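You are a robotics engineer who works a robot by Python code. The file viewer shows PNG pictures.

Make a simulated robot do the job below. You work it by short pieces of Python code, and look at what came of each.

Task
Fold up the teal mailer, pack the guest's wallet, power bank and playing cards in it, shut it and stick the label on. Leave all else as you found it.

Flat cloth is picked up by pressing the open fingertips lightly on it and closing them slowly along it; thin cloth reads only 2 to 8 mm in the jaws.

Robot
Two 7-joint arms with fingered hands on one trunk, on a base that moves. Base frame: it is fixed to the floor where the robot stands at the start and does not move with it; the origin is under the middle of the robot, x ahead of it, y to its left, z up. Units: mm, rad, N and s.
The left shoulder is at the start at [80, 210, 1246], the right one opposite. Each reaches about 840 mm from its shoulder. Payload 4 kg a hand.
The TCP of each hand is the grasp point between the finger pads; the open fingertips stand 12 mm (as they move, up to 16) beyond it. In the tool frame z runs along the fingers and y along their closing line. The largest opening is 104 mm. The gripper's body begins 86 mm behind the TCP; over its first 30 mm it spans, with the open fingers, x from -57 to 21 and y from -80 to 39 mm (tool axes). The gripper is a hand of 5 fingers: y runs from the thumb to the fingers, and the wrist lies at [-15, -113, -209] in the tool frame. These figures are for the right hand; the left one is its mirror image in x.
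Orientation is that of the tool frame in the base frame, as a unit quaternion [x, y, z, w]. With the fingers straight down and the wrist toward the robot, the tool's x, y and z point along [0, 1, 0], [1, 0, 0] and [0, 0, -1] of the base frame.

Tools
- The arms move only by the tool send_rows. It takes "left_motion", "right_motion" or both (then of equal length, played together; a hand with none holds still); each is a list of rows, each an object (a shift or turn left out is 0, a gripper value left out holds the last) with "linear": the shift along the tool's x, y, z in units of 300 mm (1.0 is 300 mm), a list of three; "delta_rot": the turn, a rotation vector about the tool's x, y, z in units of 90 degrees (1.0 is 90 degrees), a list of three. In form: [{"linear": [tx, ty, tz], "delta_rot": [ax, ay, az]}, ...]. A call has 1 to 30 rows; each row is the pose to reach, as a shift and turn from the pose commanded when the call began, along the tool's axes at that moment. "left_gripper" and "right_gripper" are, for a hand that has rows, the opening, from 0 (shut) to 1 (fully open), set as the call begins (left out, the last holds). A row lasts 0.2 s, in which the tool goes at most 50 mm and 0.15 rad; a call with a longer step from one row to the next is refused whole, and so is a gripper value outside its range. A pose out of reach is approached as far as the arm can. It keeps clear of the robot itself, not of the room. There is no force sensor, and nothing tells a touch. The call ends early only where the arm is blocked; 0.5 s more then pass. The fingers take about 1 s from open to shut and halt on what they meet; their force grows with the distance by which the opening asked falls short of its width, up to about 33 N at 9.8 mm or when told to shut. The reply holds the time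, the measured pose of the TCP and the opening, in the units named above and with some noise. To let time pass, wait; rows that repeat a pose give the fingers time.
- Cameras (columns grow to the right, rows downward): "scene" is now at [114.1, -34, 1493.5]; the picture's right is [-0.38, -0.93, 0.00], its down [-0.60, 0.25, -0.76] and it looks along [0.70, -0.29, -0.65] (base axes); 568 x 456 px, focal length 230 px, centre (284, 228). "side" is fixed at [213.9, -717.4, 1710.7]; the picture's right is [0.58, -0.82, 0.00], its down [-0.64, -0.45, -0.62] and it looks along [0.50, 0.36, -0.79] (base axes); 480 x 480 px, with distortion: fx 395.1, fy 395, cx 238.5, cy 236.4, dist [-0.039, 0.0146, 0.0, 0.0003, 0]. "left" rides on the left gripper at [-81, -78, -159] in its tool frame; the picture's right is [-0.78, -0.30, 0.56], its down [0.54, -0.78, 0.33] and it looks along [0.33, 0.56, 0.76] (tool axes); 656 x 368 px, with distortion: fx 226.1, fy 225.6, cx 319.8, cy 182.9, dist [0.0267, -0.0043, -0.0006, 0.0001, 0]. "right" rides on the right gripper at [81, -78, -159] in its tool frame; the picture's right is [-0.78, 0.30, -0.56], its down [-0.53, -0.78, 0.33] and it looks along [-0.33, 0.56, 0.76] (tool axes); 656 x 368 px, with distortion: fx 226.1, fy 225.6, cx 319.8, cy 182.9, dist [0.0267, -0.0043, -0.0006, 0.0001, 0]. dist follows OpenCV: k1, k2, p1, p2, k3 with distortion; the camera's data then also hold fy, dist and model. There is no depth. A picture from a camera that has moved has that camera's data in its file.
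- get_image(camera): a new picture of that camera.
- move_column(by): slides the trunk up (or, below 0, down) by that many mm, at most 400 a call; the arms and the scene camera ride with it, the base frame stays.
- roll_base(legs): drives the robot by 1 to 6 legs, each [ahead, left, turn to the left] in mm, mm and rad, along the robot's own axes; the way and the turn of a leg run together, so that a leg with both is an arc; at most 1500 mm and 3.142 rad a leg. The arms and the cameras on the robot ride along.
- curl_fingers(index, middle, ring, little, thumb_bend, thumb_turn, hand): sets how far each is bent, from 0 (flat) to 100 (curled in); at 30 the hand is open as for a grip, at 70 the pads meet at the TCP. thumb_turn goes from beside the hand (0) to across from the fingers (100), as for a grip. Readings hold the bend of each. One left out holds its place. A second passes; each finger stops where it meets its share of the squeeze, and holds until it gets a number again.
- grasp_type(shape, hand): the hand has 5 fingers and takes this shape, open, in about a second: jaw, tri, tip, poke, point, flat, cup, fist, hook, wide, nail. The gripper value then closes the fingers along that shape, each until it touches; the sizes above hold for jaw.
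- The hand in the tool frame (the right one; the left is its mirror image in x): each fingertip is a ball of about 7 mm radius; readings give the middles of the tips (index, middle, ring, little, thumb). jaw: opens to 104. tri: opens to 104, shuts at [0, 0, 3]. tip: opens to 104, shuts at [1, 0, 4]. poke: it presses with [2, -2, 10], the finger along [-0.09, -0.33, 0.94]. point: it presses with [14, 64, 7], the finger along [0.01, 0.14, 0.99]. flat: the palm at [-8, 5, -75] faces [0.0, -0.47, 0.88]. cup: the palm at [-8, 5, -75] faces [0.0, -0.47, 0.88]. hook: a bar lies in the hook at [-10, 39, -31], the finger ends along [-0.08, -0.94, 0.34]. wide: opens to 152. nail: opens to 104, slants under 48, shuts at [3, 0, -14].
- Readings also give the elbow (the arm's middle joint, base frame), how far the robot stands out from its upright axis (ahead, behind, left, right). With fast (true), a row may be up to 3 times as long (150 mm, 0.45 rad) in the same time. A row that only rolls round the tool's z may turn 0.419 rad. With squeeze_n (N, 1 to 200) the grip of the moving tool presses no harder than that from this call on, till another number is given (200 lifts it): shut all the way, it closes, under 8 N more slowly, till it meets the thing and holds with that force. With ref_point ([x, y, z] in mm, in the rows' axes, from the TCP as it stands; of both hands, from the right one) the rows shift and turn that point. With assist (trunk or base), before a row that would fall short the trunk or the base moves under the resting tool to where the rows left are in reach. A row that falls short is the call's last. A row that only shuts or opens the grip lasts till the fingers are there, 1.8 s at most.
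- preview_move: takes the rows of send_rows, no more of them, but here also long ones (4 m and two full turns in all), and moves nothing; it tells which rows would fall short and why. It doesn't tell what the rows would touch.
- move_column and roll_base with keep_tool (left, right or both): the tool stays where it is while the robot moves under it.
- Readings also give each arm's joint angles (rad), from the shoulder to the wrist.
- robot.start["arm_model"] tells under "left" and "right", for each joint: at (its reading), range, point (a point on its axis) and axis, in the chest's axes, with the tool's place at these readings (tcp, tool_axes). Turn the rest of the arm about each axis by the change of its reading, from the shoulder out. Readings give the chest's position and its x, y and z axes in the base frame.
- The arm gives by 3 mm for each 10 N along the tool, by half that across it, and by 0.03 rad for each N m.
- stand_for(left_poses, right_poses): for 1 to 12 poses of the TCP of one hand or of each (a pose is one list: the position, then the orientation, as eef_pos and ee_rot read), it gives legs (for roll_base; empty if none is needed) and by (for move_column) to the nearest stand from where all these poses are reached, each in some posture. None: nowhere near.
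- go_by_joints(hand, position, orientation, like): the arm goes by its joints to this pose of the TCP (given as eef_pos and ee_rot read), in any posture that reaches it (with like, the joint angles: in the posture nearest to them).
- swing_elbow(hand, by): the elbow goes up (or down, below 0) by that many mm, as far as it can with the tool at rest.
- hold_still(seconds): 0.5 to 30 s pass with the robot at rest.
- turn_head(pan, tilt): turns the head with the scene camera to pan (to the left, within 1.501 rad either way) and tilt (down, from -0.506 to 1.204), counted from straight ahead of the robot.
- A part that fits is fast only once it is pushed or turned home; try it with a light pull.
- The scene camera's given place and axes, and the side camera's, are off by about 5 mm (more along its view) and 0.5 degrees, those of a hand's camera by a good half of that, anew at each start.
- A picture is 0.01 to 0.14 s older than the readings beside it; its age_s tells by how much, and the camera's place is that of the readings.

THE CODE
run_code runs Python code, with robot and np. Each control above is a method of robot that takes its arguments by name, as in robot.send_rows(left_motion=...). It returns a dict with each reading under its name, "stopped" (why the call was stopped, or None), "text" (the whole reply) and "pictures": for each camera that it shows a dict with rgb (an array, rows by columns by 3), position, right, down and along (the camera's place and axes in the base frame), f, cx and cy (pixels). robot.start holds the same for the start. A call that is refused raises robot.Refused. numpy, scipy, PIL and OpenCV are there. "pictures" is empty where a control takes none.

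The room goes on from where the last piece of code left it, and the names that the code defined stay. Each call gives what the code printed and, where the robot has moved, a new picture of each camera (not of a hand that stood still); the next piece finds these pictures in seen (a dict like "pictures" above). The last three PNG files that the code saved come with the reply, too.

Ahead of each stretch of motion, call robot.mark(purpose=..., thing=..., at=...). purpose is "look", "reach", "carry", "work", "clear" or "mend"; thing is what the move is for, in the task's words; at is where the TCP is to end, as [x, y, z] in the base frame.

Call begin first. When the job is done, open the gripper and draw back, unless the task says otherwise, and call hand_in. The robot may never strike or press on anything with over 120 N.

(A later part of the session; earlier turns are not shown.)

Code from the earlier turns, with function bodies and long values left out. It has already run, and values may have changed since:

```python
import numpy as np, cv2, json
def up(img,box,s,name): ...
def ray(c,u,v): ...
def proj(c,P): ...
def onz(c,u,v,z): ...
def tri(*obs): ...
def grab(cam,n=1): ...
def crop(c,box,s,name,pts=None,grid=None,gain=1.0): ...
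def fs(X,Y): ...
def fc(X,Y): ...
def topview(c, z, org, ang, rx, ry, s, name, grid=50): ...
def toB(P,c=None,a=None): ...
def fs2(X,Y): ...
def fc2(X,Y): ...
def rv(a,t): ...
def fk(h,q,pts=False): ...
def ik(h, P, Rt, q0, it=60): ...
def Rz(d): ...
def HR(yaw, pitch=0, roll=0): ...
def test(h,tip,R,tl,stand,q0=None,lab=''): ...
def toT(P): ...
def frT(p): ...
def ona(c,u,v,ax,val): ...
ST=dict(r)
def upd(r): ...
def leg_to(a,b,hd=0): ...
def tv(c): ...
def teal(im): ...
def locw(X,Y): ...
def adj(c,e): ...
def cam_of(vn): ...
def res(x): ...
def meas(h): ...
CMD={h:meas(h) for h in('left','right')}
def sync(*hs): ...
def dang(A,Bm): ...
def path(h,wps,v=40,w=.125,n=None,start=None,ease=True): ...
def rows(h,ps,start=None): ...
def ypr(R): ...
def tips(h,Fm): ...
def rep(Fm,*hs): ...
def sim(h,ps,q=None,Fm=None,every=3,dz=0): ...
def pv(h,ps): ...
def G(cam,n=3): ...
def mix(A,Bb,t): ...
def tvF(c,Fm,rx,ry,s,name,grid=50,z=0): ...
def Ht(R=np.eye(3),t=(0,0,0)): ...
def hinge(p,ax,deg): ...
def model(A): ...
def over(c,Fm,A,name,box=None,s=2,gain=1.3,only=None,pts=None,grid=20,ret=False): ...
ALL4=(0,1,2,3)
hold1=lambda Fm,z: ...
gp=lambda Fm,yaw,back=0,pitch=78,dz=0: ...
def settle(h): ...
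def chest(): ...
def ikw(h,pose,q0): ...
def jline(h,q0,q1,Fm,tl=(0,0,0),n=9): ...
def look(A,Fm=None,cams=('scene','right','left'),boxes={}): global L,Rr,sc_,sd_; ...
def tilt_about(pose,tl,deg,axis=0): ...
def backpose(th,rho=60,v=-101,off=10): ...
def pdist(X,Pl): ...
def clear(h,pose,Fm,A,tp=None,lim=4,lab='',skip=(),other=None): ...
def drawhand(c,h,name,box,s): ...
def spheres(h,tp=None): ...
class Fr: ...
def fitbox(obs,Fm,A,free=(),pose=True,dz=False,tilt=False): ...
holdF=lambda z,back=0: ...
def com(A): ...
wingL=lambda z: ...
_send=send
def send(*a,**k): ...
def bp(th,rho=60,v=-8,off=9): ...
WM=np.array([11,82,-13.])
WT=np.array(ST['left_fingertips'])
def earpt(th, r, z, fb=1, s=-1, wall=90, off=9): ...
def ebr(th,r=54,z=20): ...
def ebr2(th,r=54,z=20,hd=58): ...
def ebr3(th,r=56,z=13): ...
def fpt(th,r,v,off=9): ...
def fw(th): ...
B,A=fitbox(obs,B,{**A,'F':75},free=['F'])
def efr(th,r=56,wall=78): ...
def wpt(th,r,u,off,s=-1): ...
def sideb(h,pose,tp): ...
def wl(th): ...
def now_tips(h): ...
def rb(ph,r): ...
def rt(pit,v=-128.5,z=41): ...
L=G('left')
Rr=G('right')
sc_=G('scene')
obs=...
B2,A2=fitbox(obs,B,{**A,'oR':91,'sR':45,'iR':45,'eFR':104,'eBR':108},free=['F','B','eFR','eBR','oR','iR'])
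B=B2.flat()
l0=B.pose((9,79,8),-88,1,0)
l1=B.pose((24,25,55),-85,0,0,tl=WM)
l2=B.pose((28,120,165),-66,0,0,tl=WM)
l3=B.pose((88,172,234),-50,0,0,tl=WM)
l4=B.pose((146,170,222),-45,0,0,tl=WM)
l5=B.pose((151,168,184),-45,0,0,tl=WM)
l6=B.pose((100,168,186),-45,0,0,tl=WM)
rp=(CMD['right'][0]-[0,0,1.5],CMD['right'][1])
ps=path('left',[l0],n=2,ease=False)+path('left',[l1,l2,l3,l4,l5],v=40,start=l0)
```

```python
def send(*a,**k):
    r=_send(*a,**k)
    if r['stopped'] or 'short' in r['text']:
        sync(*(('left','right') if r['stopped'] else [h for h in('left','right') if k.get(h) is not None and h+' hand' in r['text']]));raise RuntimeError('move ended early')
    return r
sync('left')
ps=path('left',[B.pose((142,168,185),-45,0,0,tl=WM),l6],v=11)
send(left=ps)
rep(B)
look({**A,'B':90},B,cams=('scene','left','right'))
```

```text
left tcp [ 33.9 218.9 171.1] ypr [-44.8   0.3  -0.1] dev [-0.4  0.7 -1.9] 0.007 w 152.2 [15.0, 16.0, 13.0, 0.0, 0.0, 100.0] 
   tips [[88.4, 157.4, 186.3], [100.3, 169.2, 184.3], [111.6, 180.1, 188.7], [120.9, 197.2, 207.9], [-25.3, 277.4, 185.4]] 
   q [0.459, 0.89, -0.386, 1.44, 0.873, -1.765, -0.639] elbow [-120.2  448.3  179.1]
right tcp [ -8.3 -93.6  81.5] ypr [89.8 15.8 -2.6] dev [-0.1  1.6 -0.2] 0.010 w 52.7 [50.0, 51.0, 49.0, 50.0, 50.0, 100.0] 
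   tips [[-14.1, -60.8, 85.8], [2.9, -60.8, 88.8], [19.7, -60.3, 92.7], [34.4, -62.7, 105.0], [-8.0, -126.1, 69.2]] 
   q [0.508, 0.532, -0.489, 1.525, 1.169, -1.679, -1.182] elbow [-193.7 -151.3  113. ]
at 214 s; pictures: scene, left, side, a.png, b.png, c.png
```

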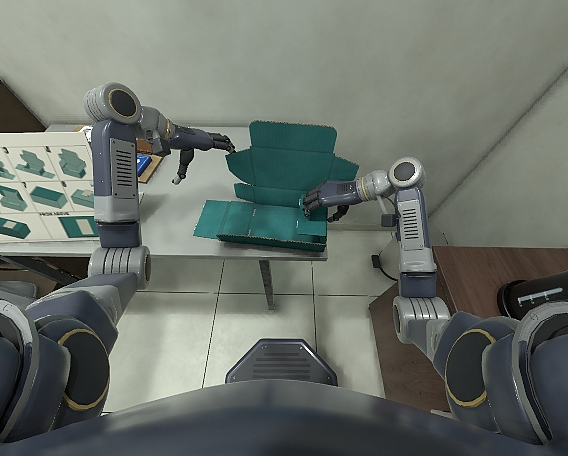

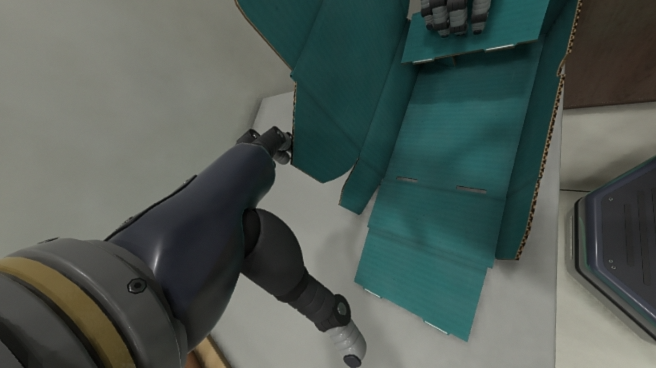

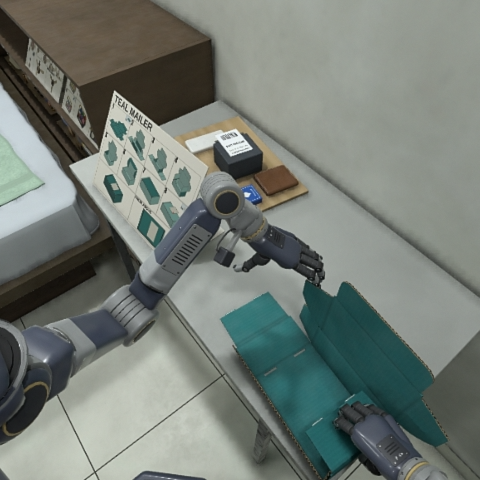

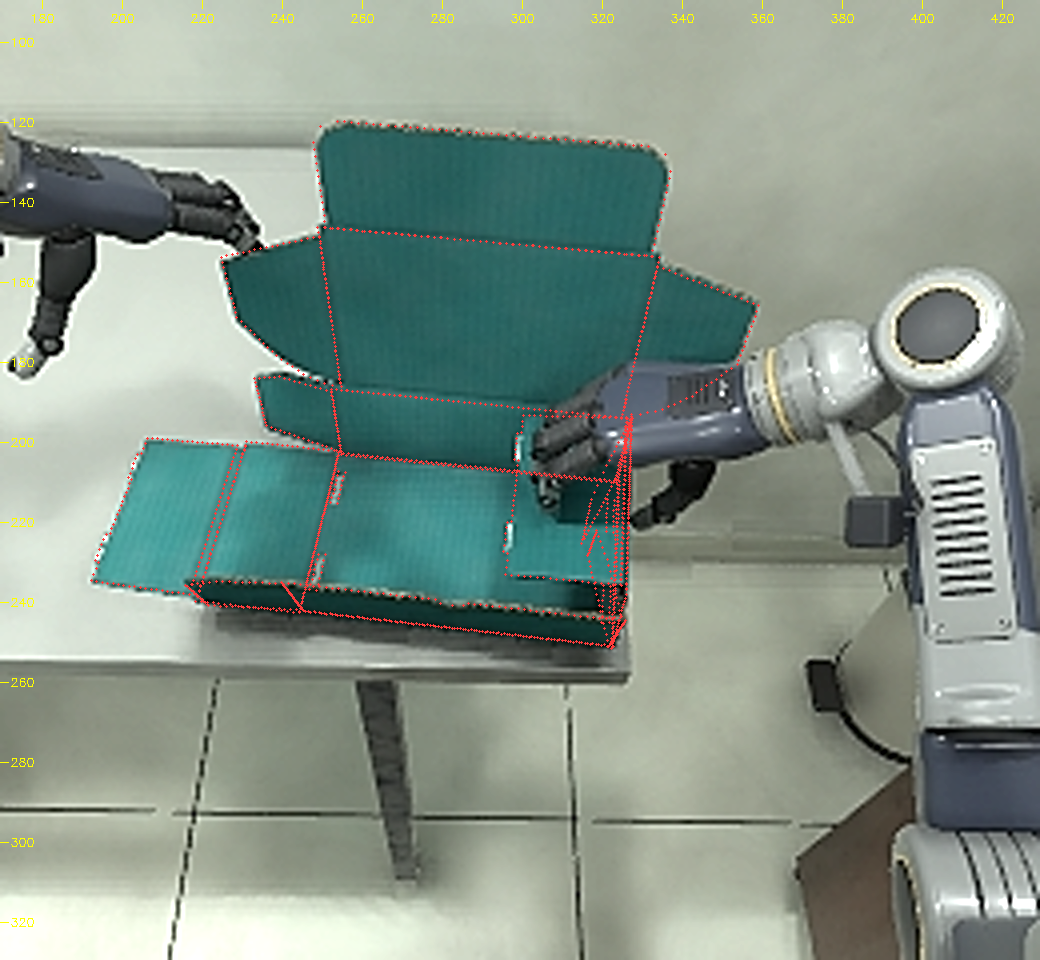

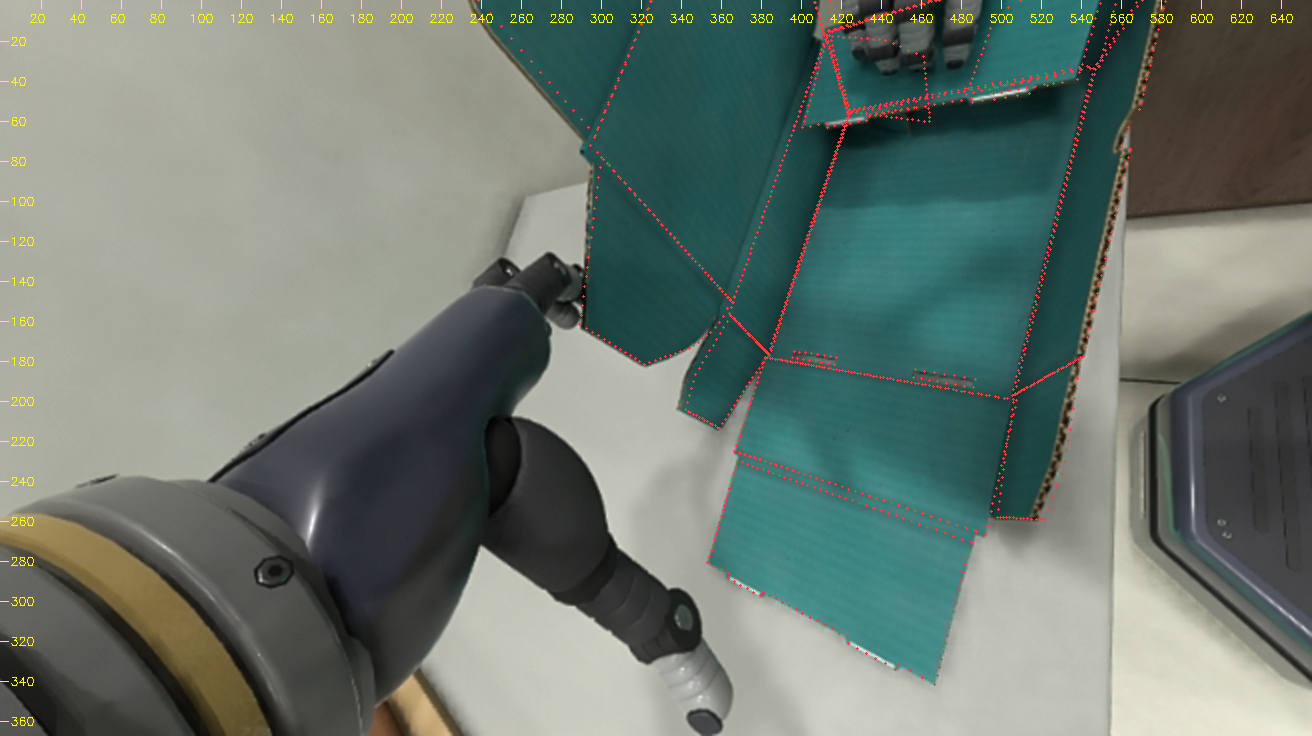

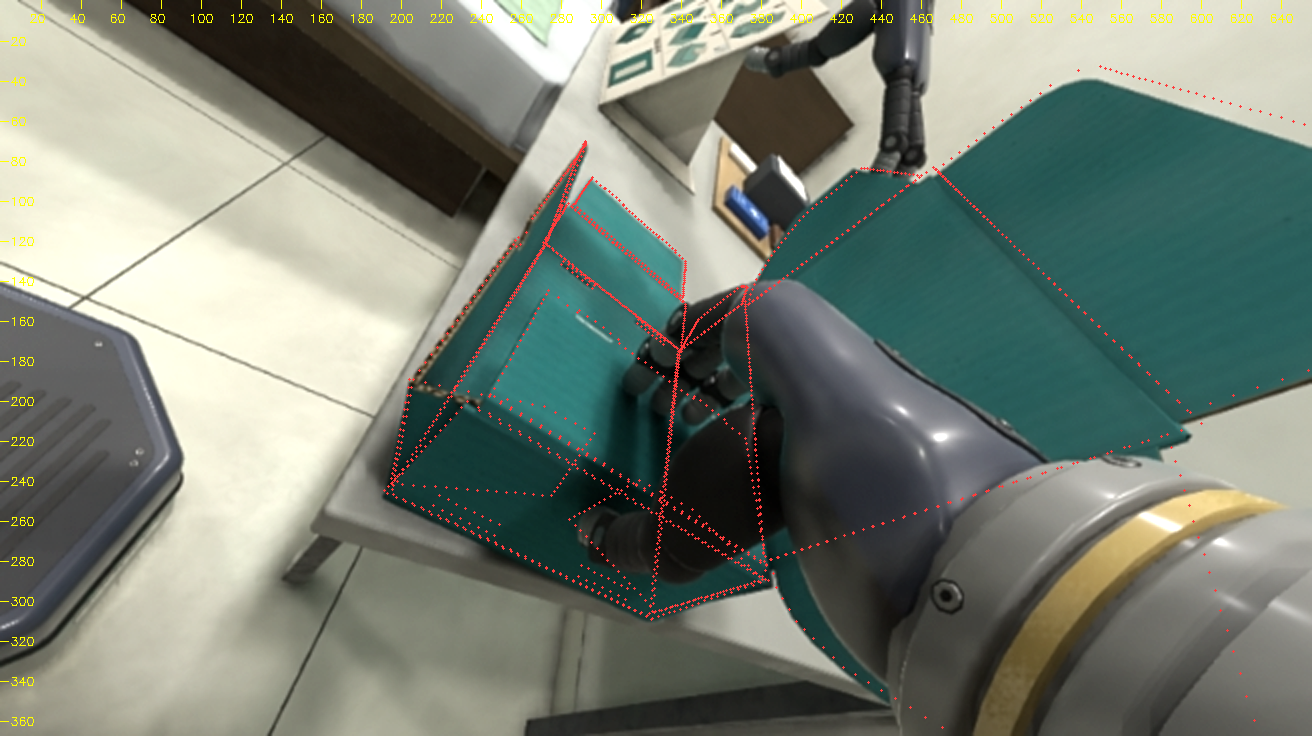

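```python
over(L,B,{**A,'B':90},'a.png',box=(280,0,480,220),s=5,gain=2);over(Rr,B,{**A,'B':90},'b.png',box=(300,240,420,330),s=8,gain=2.5)
obs=[(L,(338,203),'eBL',2),(L,(361,158),'eBL',4),(L,(290,75),'lid',2),(L,(290,163),'fL',5),(L,(358,214),'eBL',1),(Rr,(384,292),'eBR',4),(sc_,(225,154),'fL',5),(sc_,(358.5,165.5),'fR',5)]
B2,A2=fitbox(obs,B,{**A,'B':86,'lid':4},free=['B','lid','eBL','fL'],pose=False)
```

```text
Fr(105.8,121.6,-6.4,z-0.0,rx-0.0,ry0.0) {'B': 85.6, 'lid': 4.4, 'eBL': -18.5, 'fL': 5.4} res [0.5, -0.2, 0.1, -1.0, 0.2, -1.4, 0.0, -1.4, 0.4, -1.0, 0.6, -0.1, -0.1, -0.0, 0.6, -1.2]
at 214 s; pictures: a.png, b.png
```

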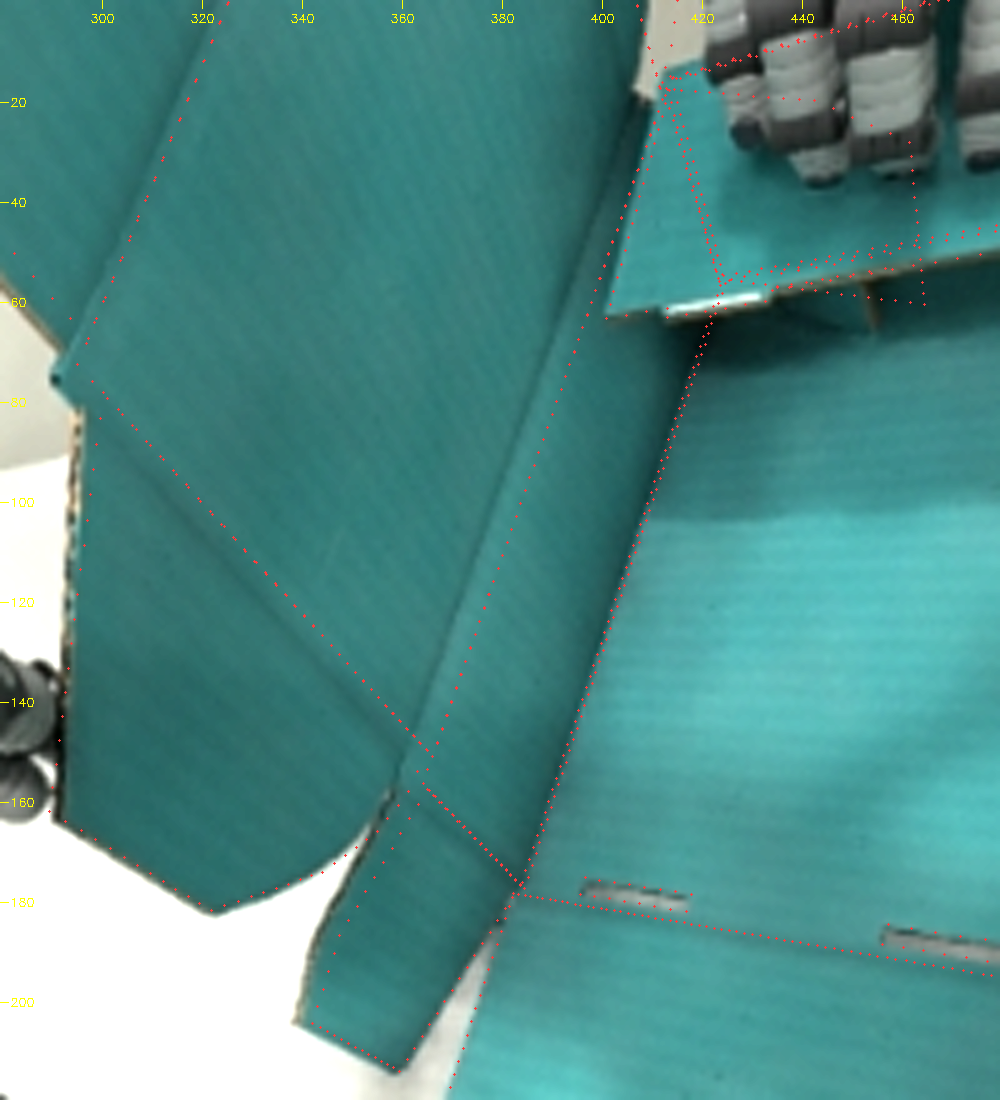

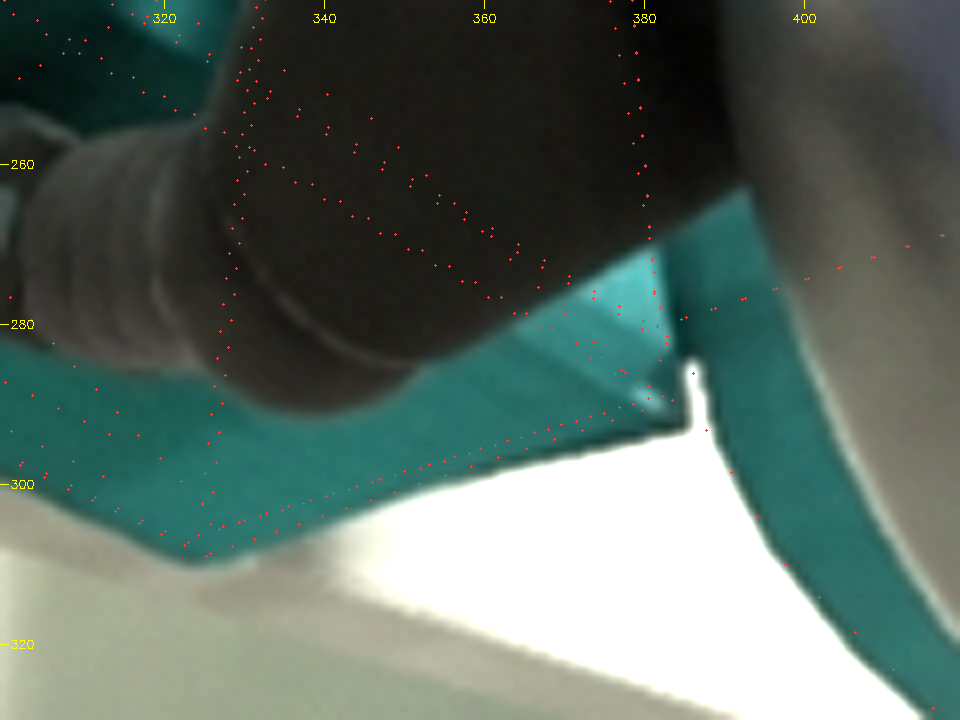

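```python
rp=(CMD['right'][0]+B.R@np.array([0,-4.5,0.5]),CMD['right'][1])
send(right=path('right',[rp],n=2,ease=False))
rep(B,'right')
L=G('left');Rr=G('right');sc_=G('scene')
over(L,B,{**A,'B':90},'a.png',box=(280,0,560,220),s=4,gain=2);over(Rr,B,{**A,'B':90},'b.png',box=(170,130,420,330),s=5,gain=2.5)
```

```text
right tcp [-10.5 -96.2  81.5] ypr [89.8 15.8 -2.6] dev [-2.3  3.5 -0.7] 0.011 w 52.9 [50.0, 48.0, 49.0, 50.0, 50.0, 100.0] 
   tips [[-16.6, -62.8, 87.0], [1.1, -61.0, 87.9], [17.5, -63.0, 92.7], [32.2, -65.3, 105.0], [-10.2, -128.7, 69.2]] 
   q [0.517, 0.531, -0.487, 1.527, 1.173, -1.689, -1.189] elbow [-192.5 -151.2  112.8]
at 215 s; pictures: scene, right, side, a.png, b.png
```

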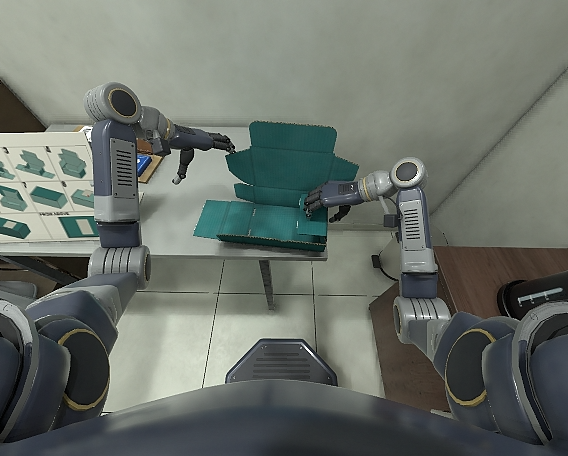

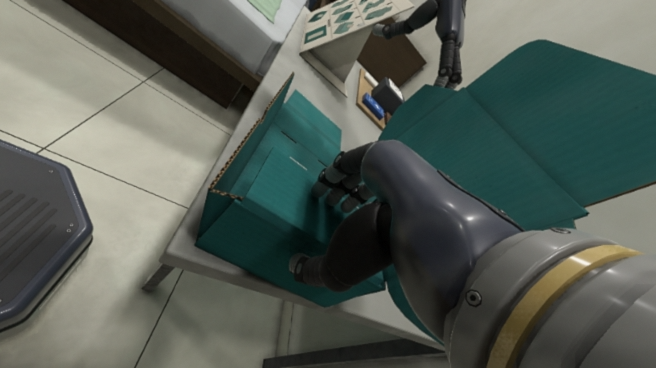

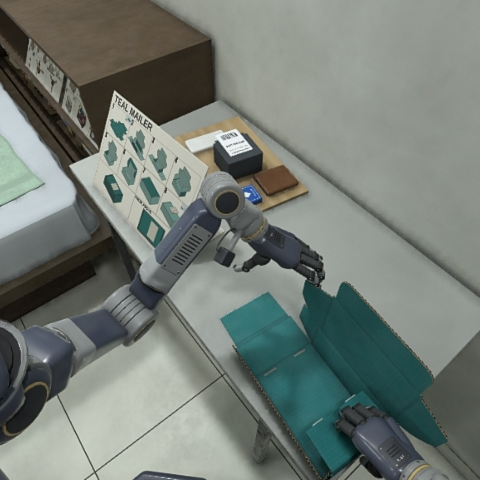

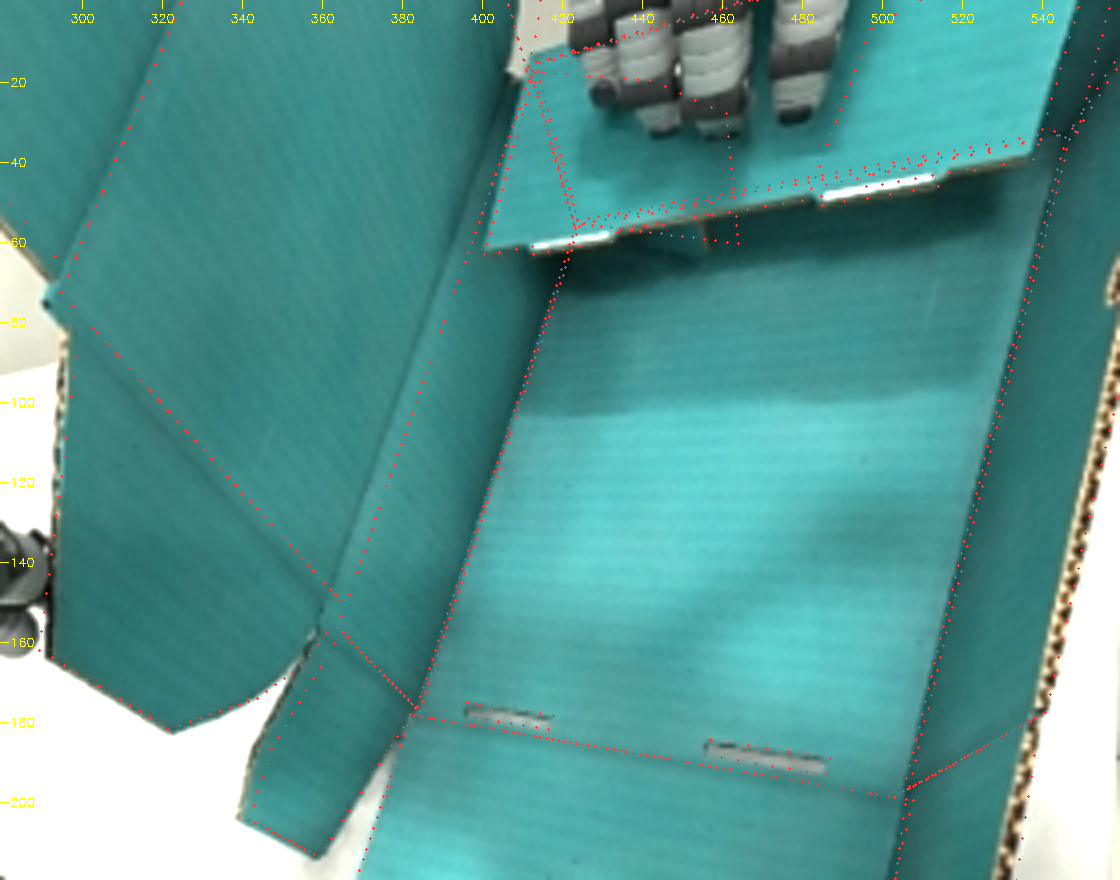

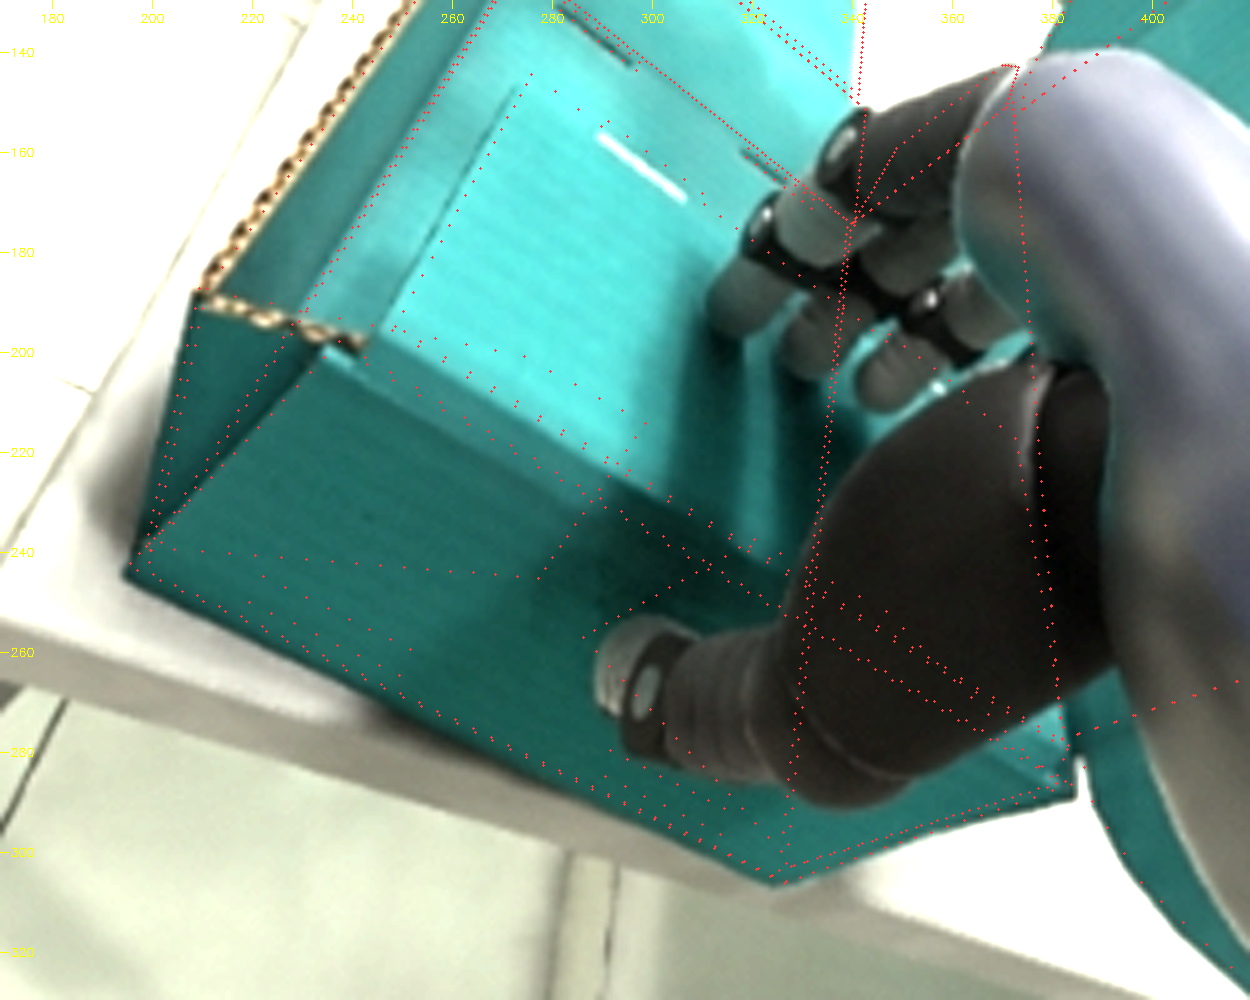

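```python
A.update(B=86,lid=0)
JL=lambda w:np.array([[-6,w/2+7,3],[11,w/2+7,4],[28,w/2+7,0],[43,w/2+8,-13],[0,-w/2-8,2.]])
m1=B.pose((110,186,208),-44,0,0,tl=WM);m2=B.pose((60,190,205),-38,0,0,tl=WM);m3=B.pose((-74,62,125),-8,0,0);m4=B.pose((-84,46,90),-3,0,0);m5=B.pose((-86,45,57),-2,0,0)
ps=path('left',[m1,m2,m3,m4,m5],v=38)
sim('left',ps,every=2)
for i,p in enumerate(ps): clear('left',p,B,A,tp=WT if i<4 else JL(70),lim=10,lab=str(i),other=(meas('right'),ST['right_fingertips']))
for pit in(10,0): clear('left',B.pose((-76.5,45,55),0,0,0),B,{**A,'F':90},tp=JL(3),lim=0,other=(rt(pit),JL(55)*[-1,1,1]))
pv('left',ps)
```

```text
0 err 0 0.00 [0.45, 0.97, -0.37, 1.37, 0.89, -1.78, -0.64] el [-105.  455.  195.] wr [114. 444. 401.]
2 err 0 0.00 [0.53, 0.82, -0.37, 1.68, 0.84, -1.88, -0.48] el [-138.  455.  163.] wr [ 45. 441. 401.]
4 err 0 0.00 [0.46, 0.67, -0.44, 1.95, 0.65, -1.88, -0.18] el [-164.  428.  133.] wr [-10. 375. 386.]
6 err 0 0.00 [0.28, 0.54, -0.6, 2.06, 0.33, -1.83, 0.16] el [-182.  393.  114.] wr [-46. 283. 359.]
8 err 0 0.00 [0.14, 0.39, -0.74, 2.06, 0.01, -1.76, 0.43] el [-215.  372.   98.] wr [-77. 218. 317.]
10 err 0 0.00 [0.17, 0.22, -0.8, 2.01, -0.14, -1.59, 0.46] el [-264.  366.   85.] wr [-85. 207. 266.]
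0 {'idxD:fL': 1}
1 {'idxD:fL': 6}
2 {}
3 {}
4 {}
5 {}
6 {}
7 {}
8 {}
9 {}
10 {}
 {'idxD:F': -1, 'midD:F': -1, 'ringD:F': -1, 'litD:F': 0}
 {'idxD:F': -1, 'midD:F': -1, 'ringD:F': -1, 'litD:F': 0}
every row is in reach
left fingertips at the last pose, as now bent (base frame): [[512.0, -686.0, 911.0], [519.0, -671.0, 910.0], [526.0, -655.0, 914.0], [528.0, -636.0, 934.0], [363.0, -613.0, 912.0]]
at 215 s; pictures: scene, side
```

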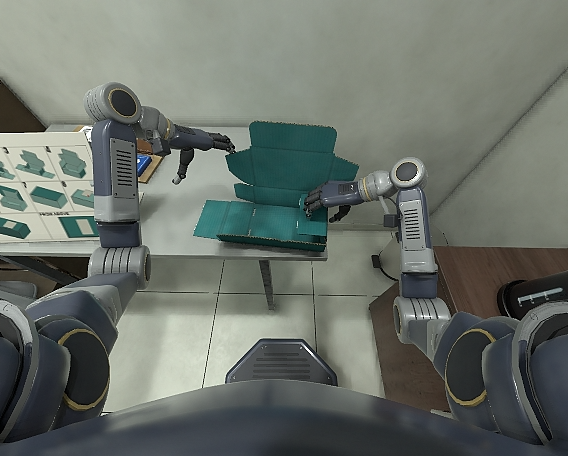

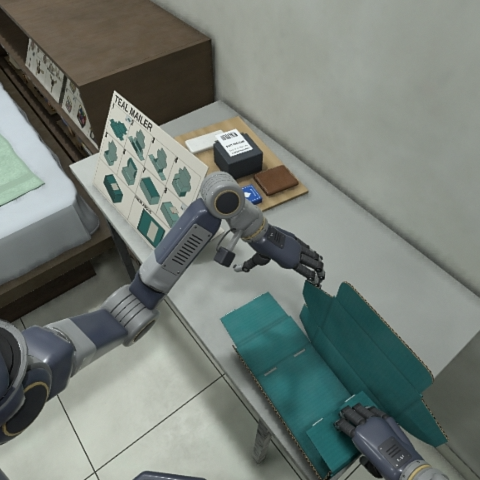

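```python
m1=B.pose((110,188,216),-44,0,0,tl=WM);m2=B.pose((62,196,214),-38,0,0,tl=WM)
ps=path('left',[m1,m2,m3,m4,m5],v=38)
robot.mark(purpose='reach',thing='teal mailer',at=m5[0].tolist())
send(left=ps[:4]);send(left=ps[4:],lg=0.42)
rep(B)
look(A,B,cams=('scene','left','right'))
```

```text
left tcp [-82.7  43.7  55.7] ypr [-1.6  0.1 -0.1] dev [ 3.3 -1.3 -1.3] 0.008 w 62.1 [45.0, 46.0, 45.0, 46.0, 47.0, 99.0] 
   tips [[-43.7, 35.4, 52.0], [-43.9, 54.2, 51.8], [-41.3, 69.2, 55.7], [-42.6, 84.0, 66.8], [-121.7, 44.3, 53.3]] 
   q [0.241, 0.241, -0.88, 2.0, -0.122, -1.585, 0.49] elbow [-258.8  371.8   84.6]
right tcp [ -8.7 -96.8  80.7] ypr [89.8 15.7 -2.5] dev [-0.5  2.9 -1.5] 0.011 w 52.6 [50.0, 50.0, 49.0, 50.0, 50.0, 100.0] 
   tips [[-14.9, -63.4, 86.2], [2.1, -63.9, 86.1], [19.5, -64.8, 91.4], [34.0, -65.9, 104.1], [-8.4, -129.3, 68.4]] 
   q [0.515, 0.532, -0.487, 1.524, 1.171, -1.688, -1.187] elbow [-193.7 -153.3  111.5]
at 219 s; pictures: scene, left, side, a.png, b.png, c.png
```

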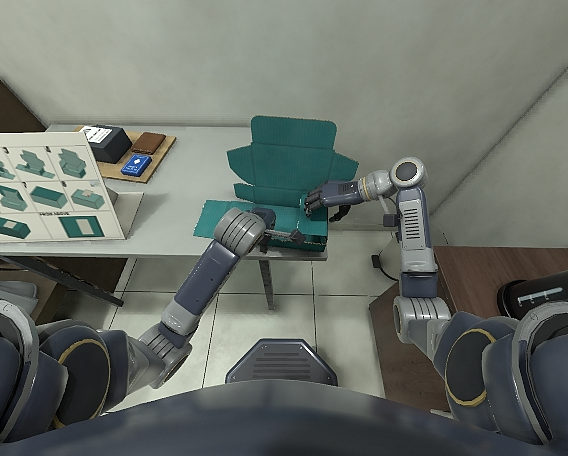

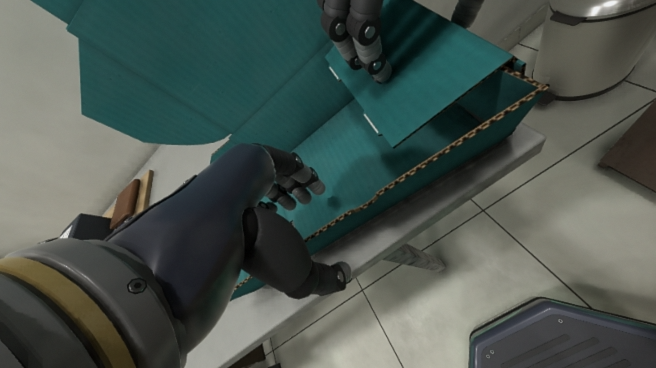

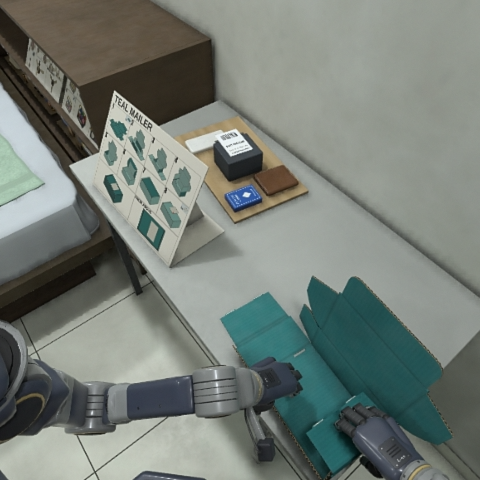

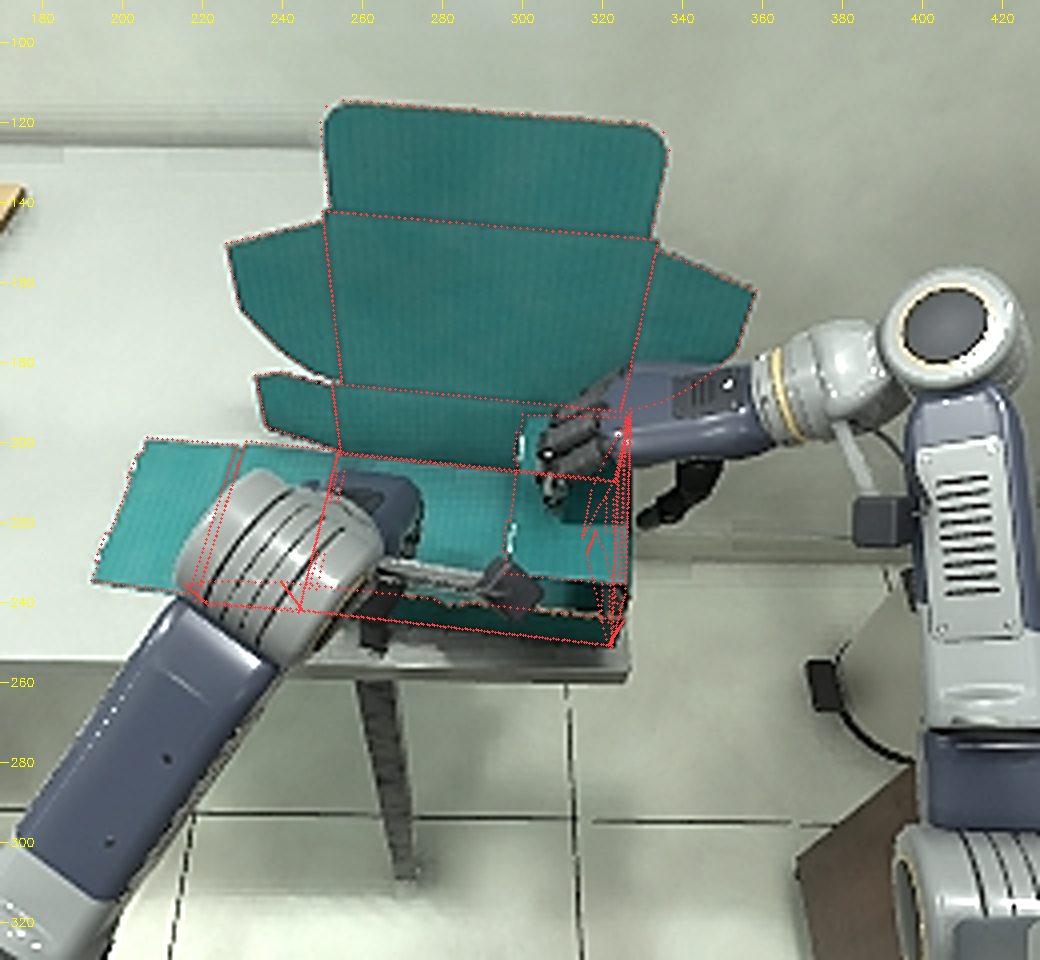

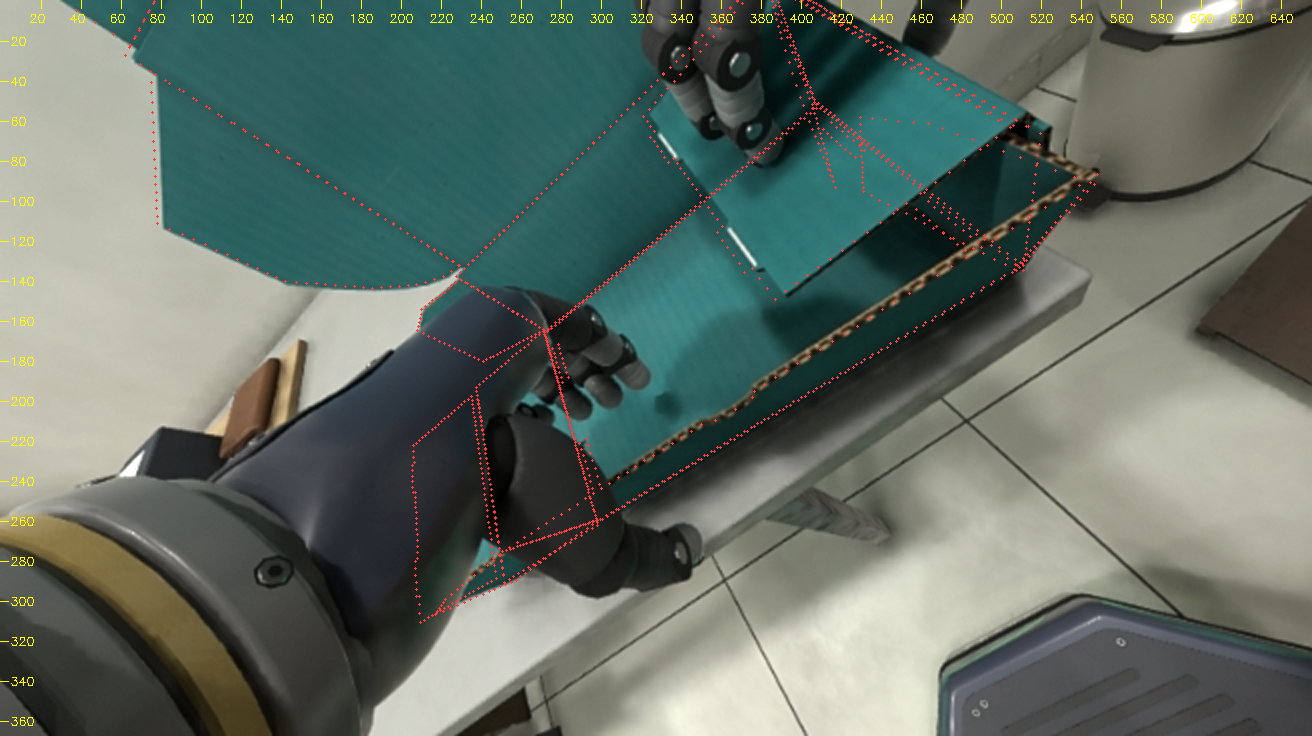

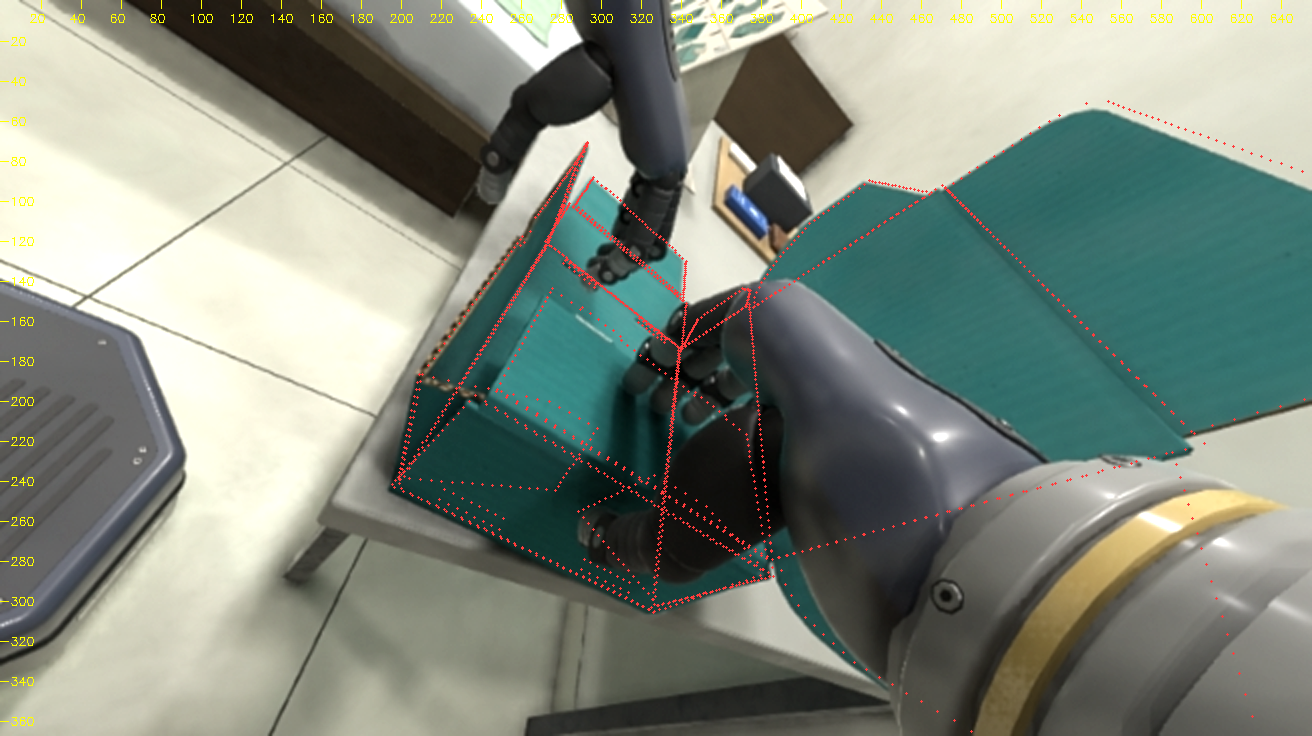

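```python
sync('left')
rp=(CMD['right'][0]+B.R@np.array([0,0,3.]),CMD['right'][1])
lp=B.pose((-80,44,56),0,0,0)
robot.mark(purpose='work',thing='teal mailer',at=lp[0].tolist())
send(left=path('left',[lp],n=3,ease=False)+[lp]*3,right=[rp],lg=0,squeeze_n=25)
rep(B)
look({**A,'F':88},B,cams=('scene','left','right'),boxes={'scene':((230,170,370,280),7),'left':((260,0,600,320),3.5),'right':((170,100,420,330),4)})
```

```text
left tcp [-81.2  45.3  55.9] ypr [-0.2 -0.2 -0.1] dev [-1.2  1.3 -0.1] 0.005 w 25.4 [62.0, 63.0, 62.0, 44.0, 58.0, 100.0] 
   tips [[-64.1, 38.9, 52.2], [-65.0, 56.4, 51.3], [-64.5, 72.0, 56.1], [-38.2, 87.1, 67.5], [-103.8, 44.5, 52.8]] 
   q [0.232, 0.248, -0.876, 1.995, -0.133, -1.595, 0.52] elbow [-255.1  370.6   87. ]
right tcp [ -9.7 -98.4  81.2] ypr [90.  15.4 -2.2] dev [-1.5  1.3 -4. ] 0.017 w 53.1 [50.0, 50.0, 49.0, 50.0, 50.0, 100.0] 
   tips [[-15.9, -65.0, 86.6], [0.8, -66.0, 88.0], [18.5, -66.3, 91.6], [33.0, -67.3, 104.2], [-9.4, -130.9, 69.1]] 
   q [0.513, 0.538, -0.487, 1.525, 1.169, -1.693, -1.18] elbow [-189.5 -154.6  115.6]
at 221 s; pictures: scene, left, side, a.png, b.png, c.png
```

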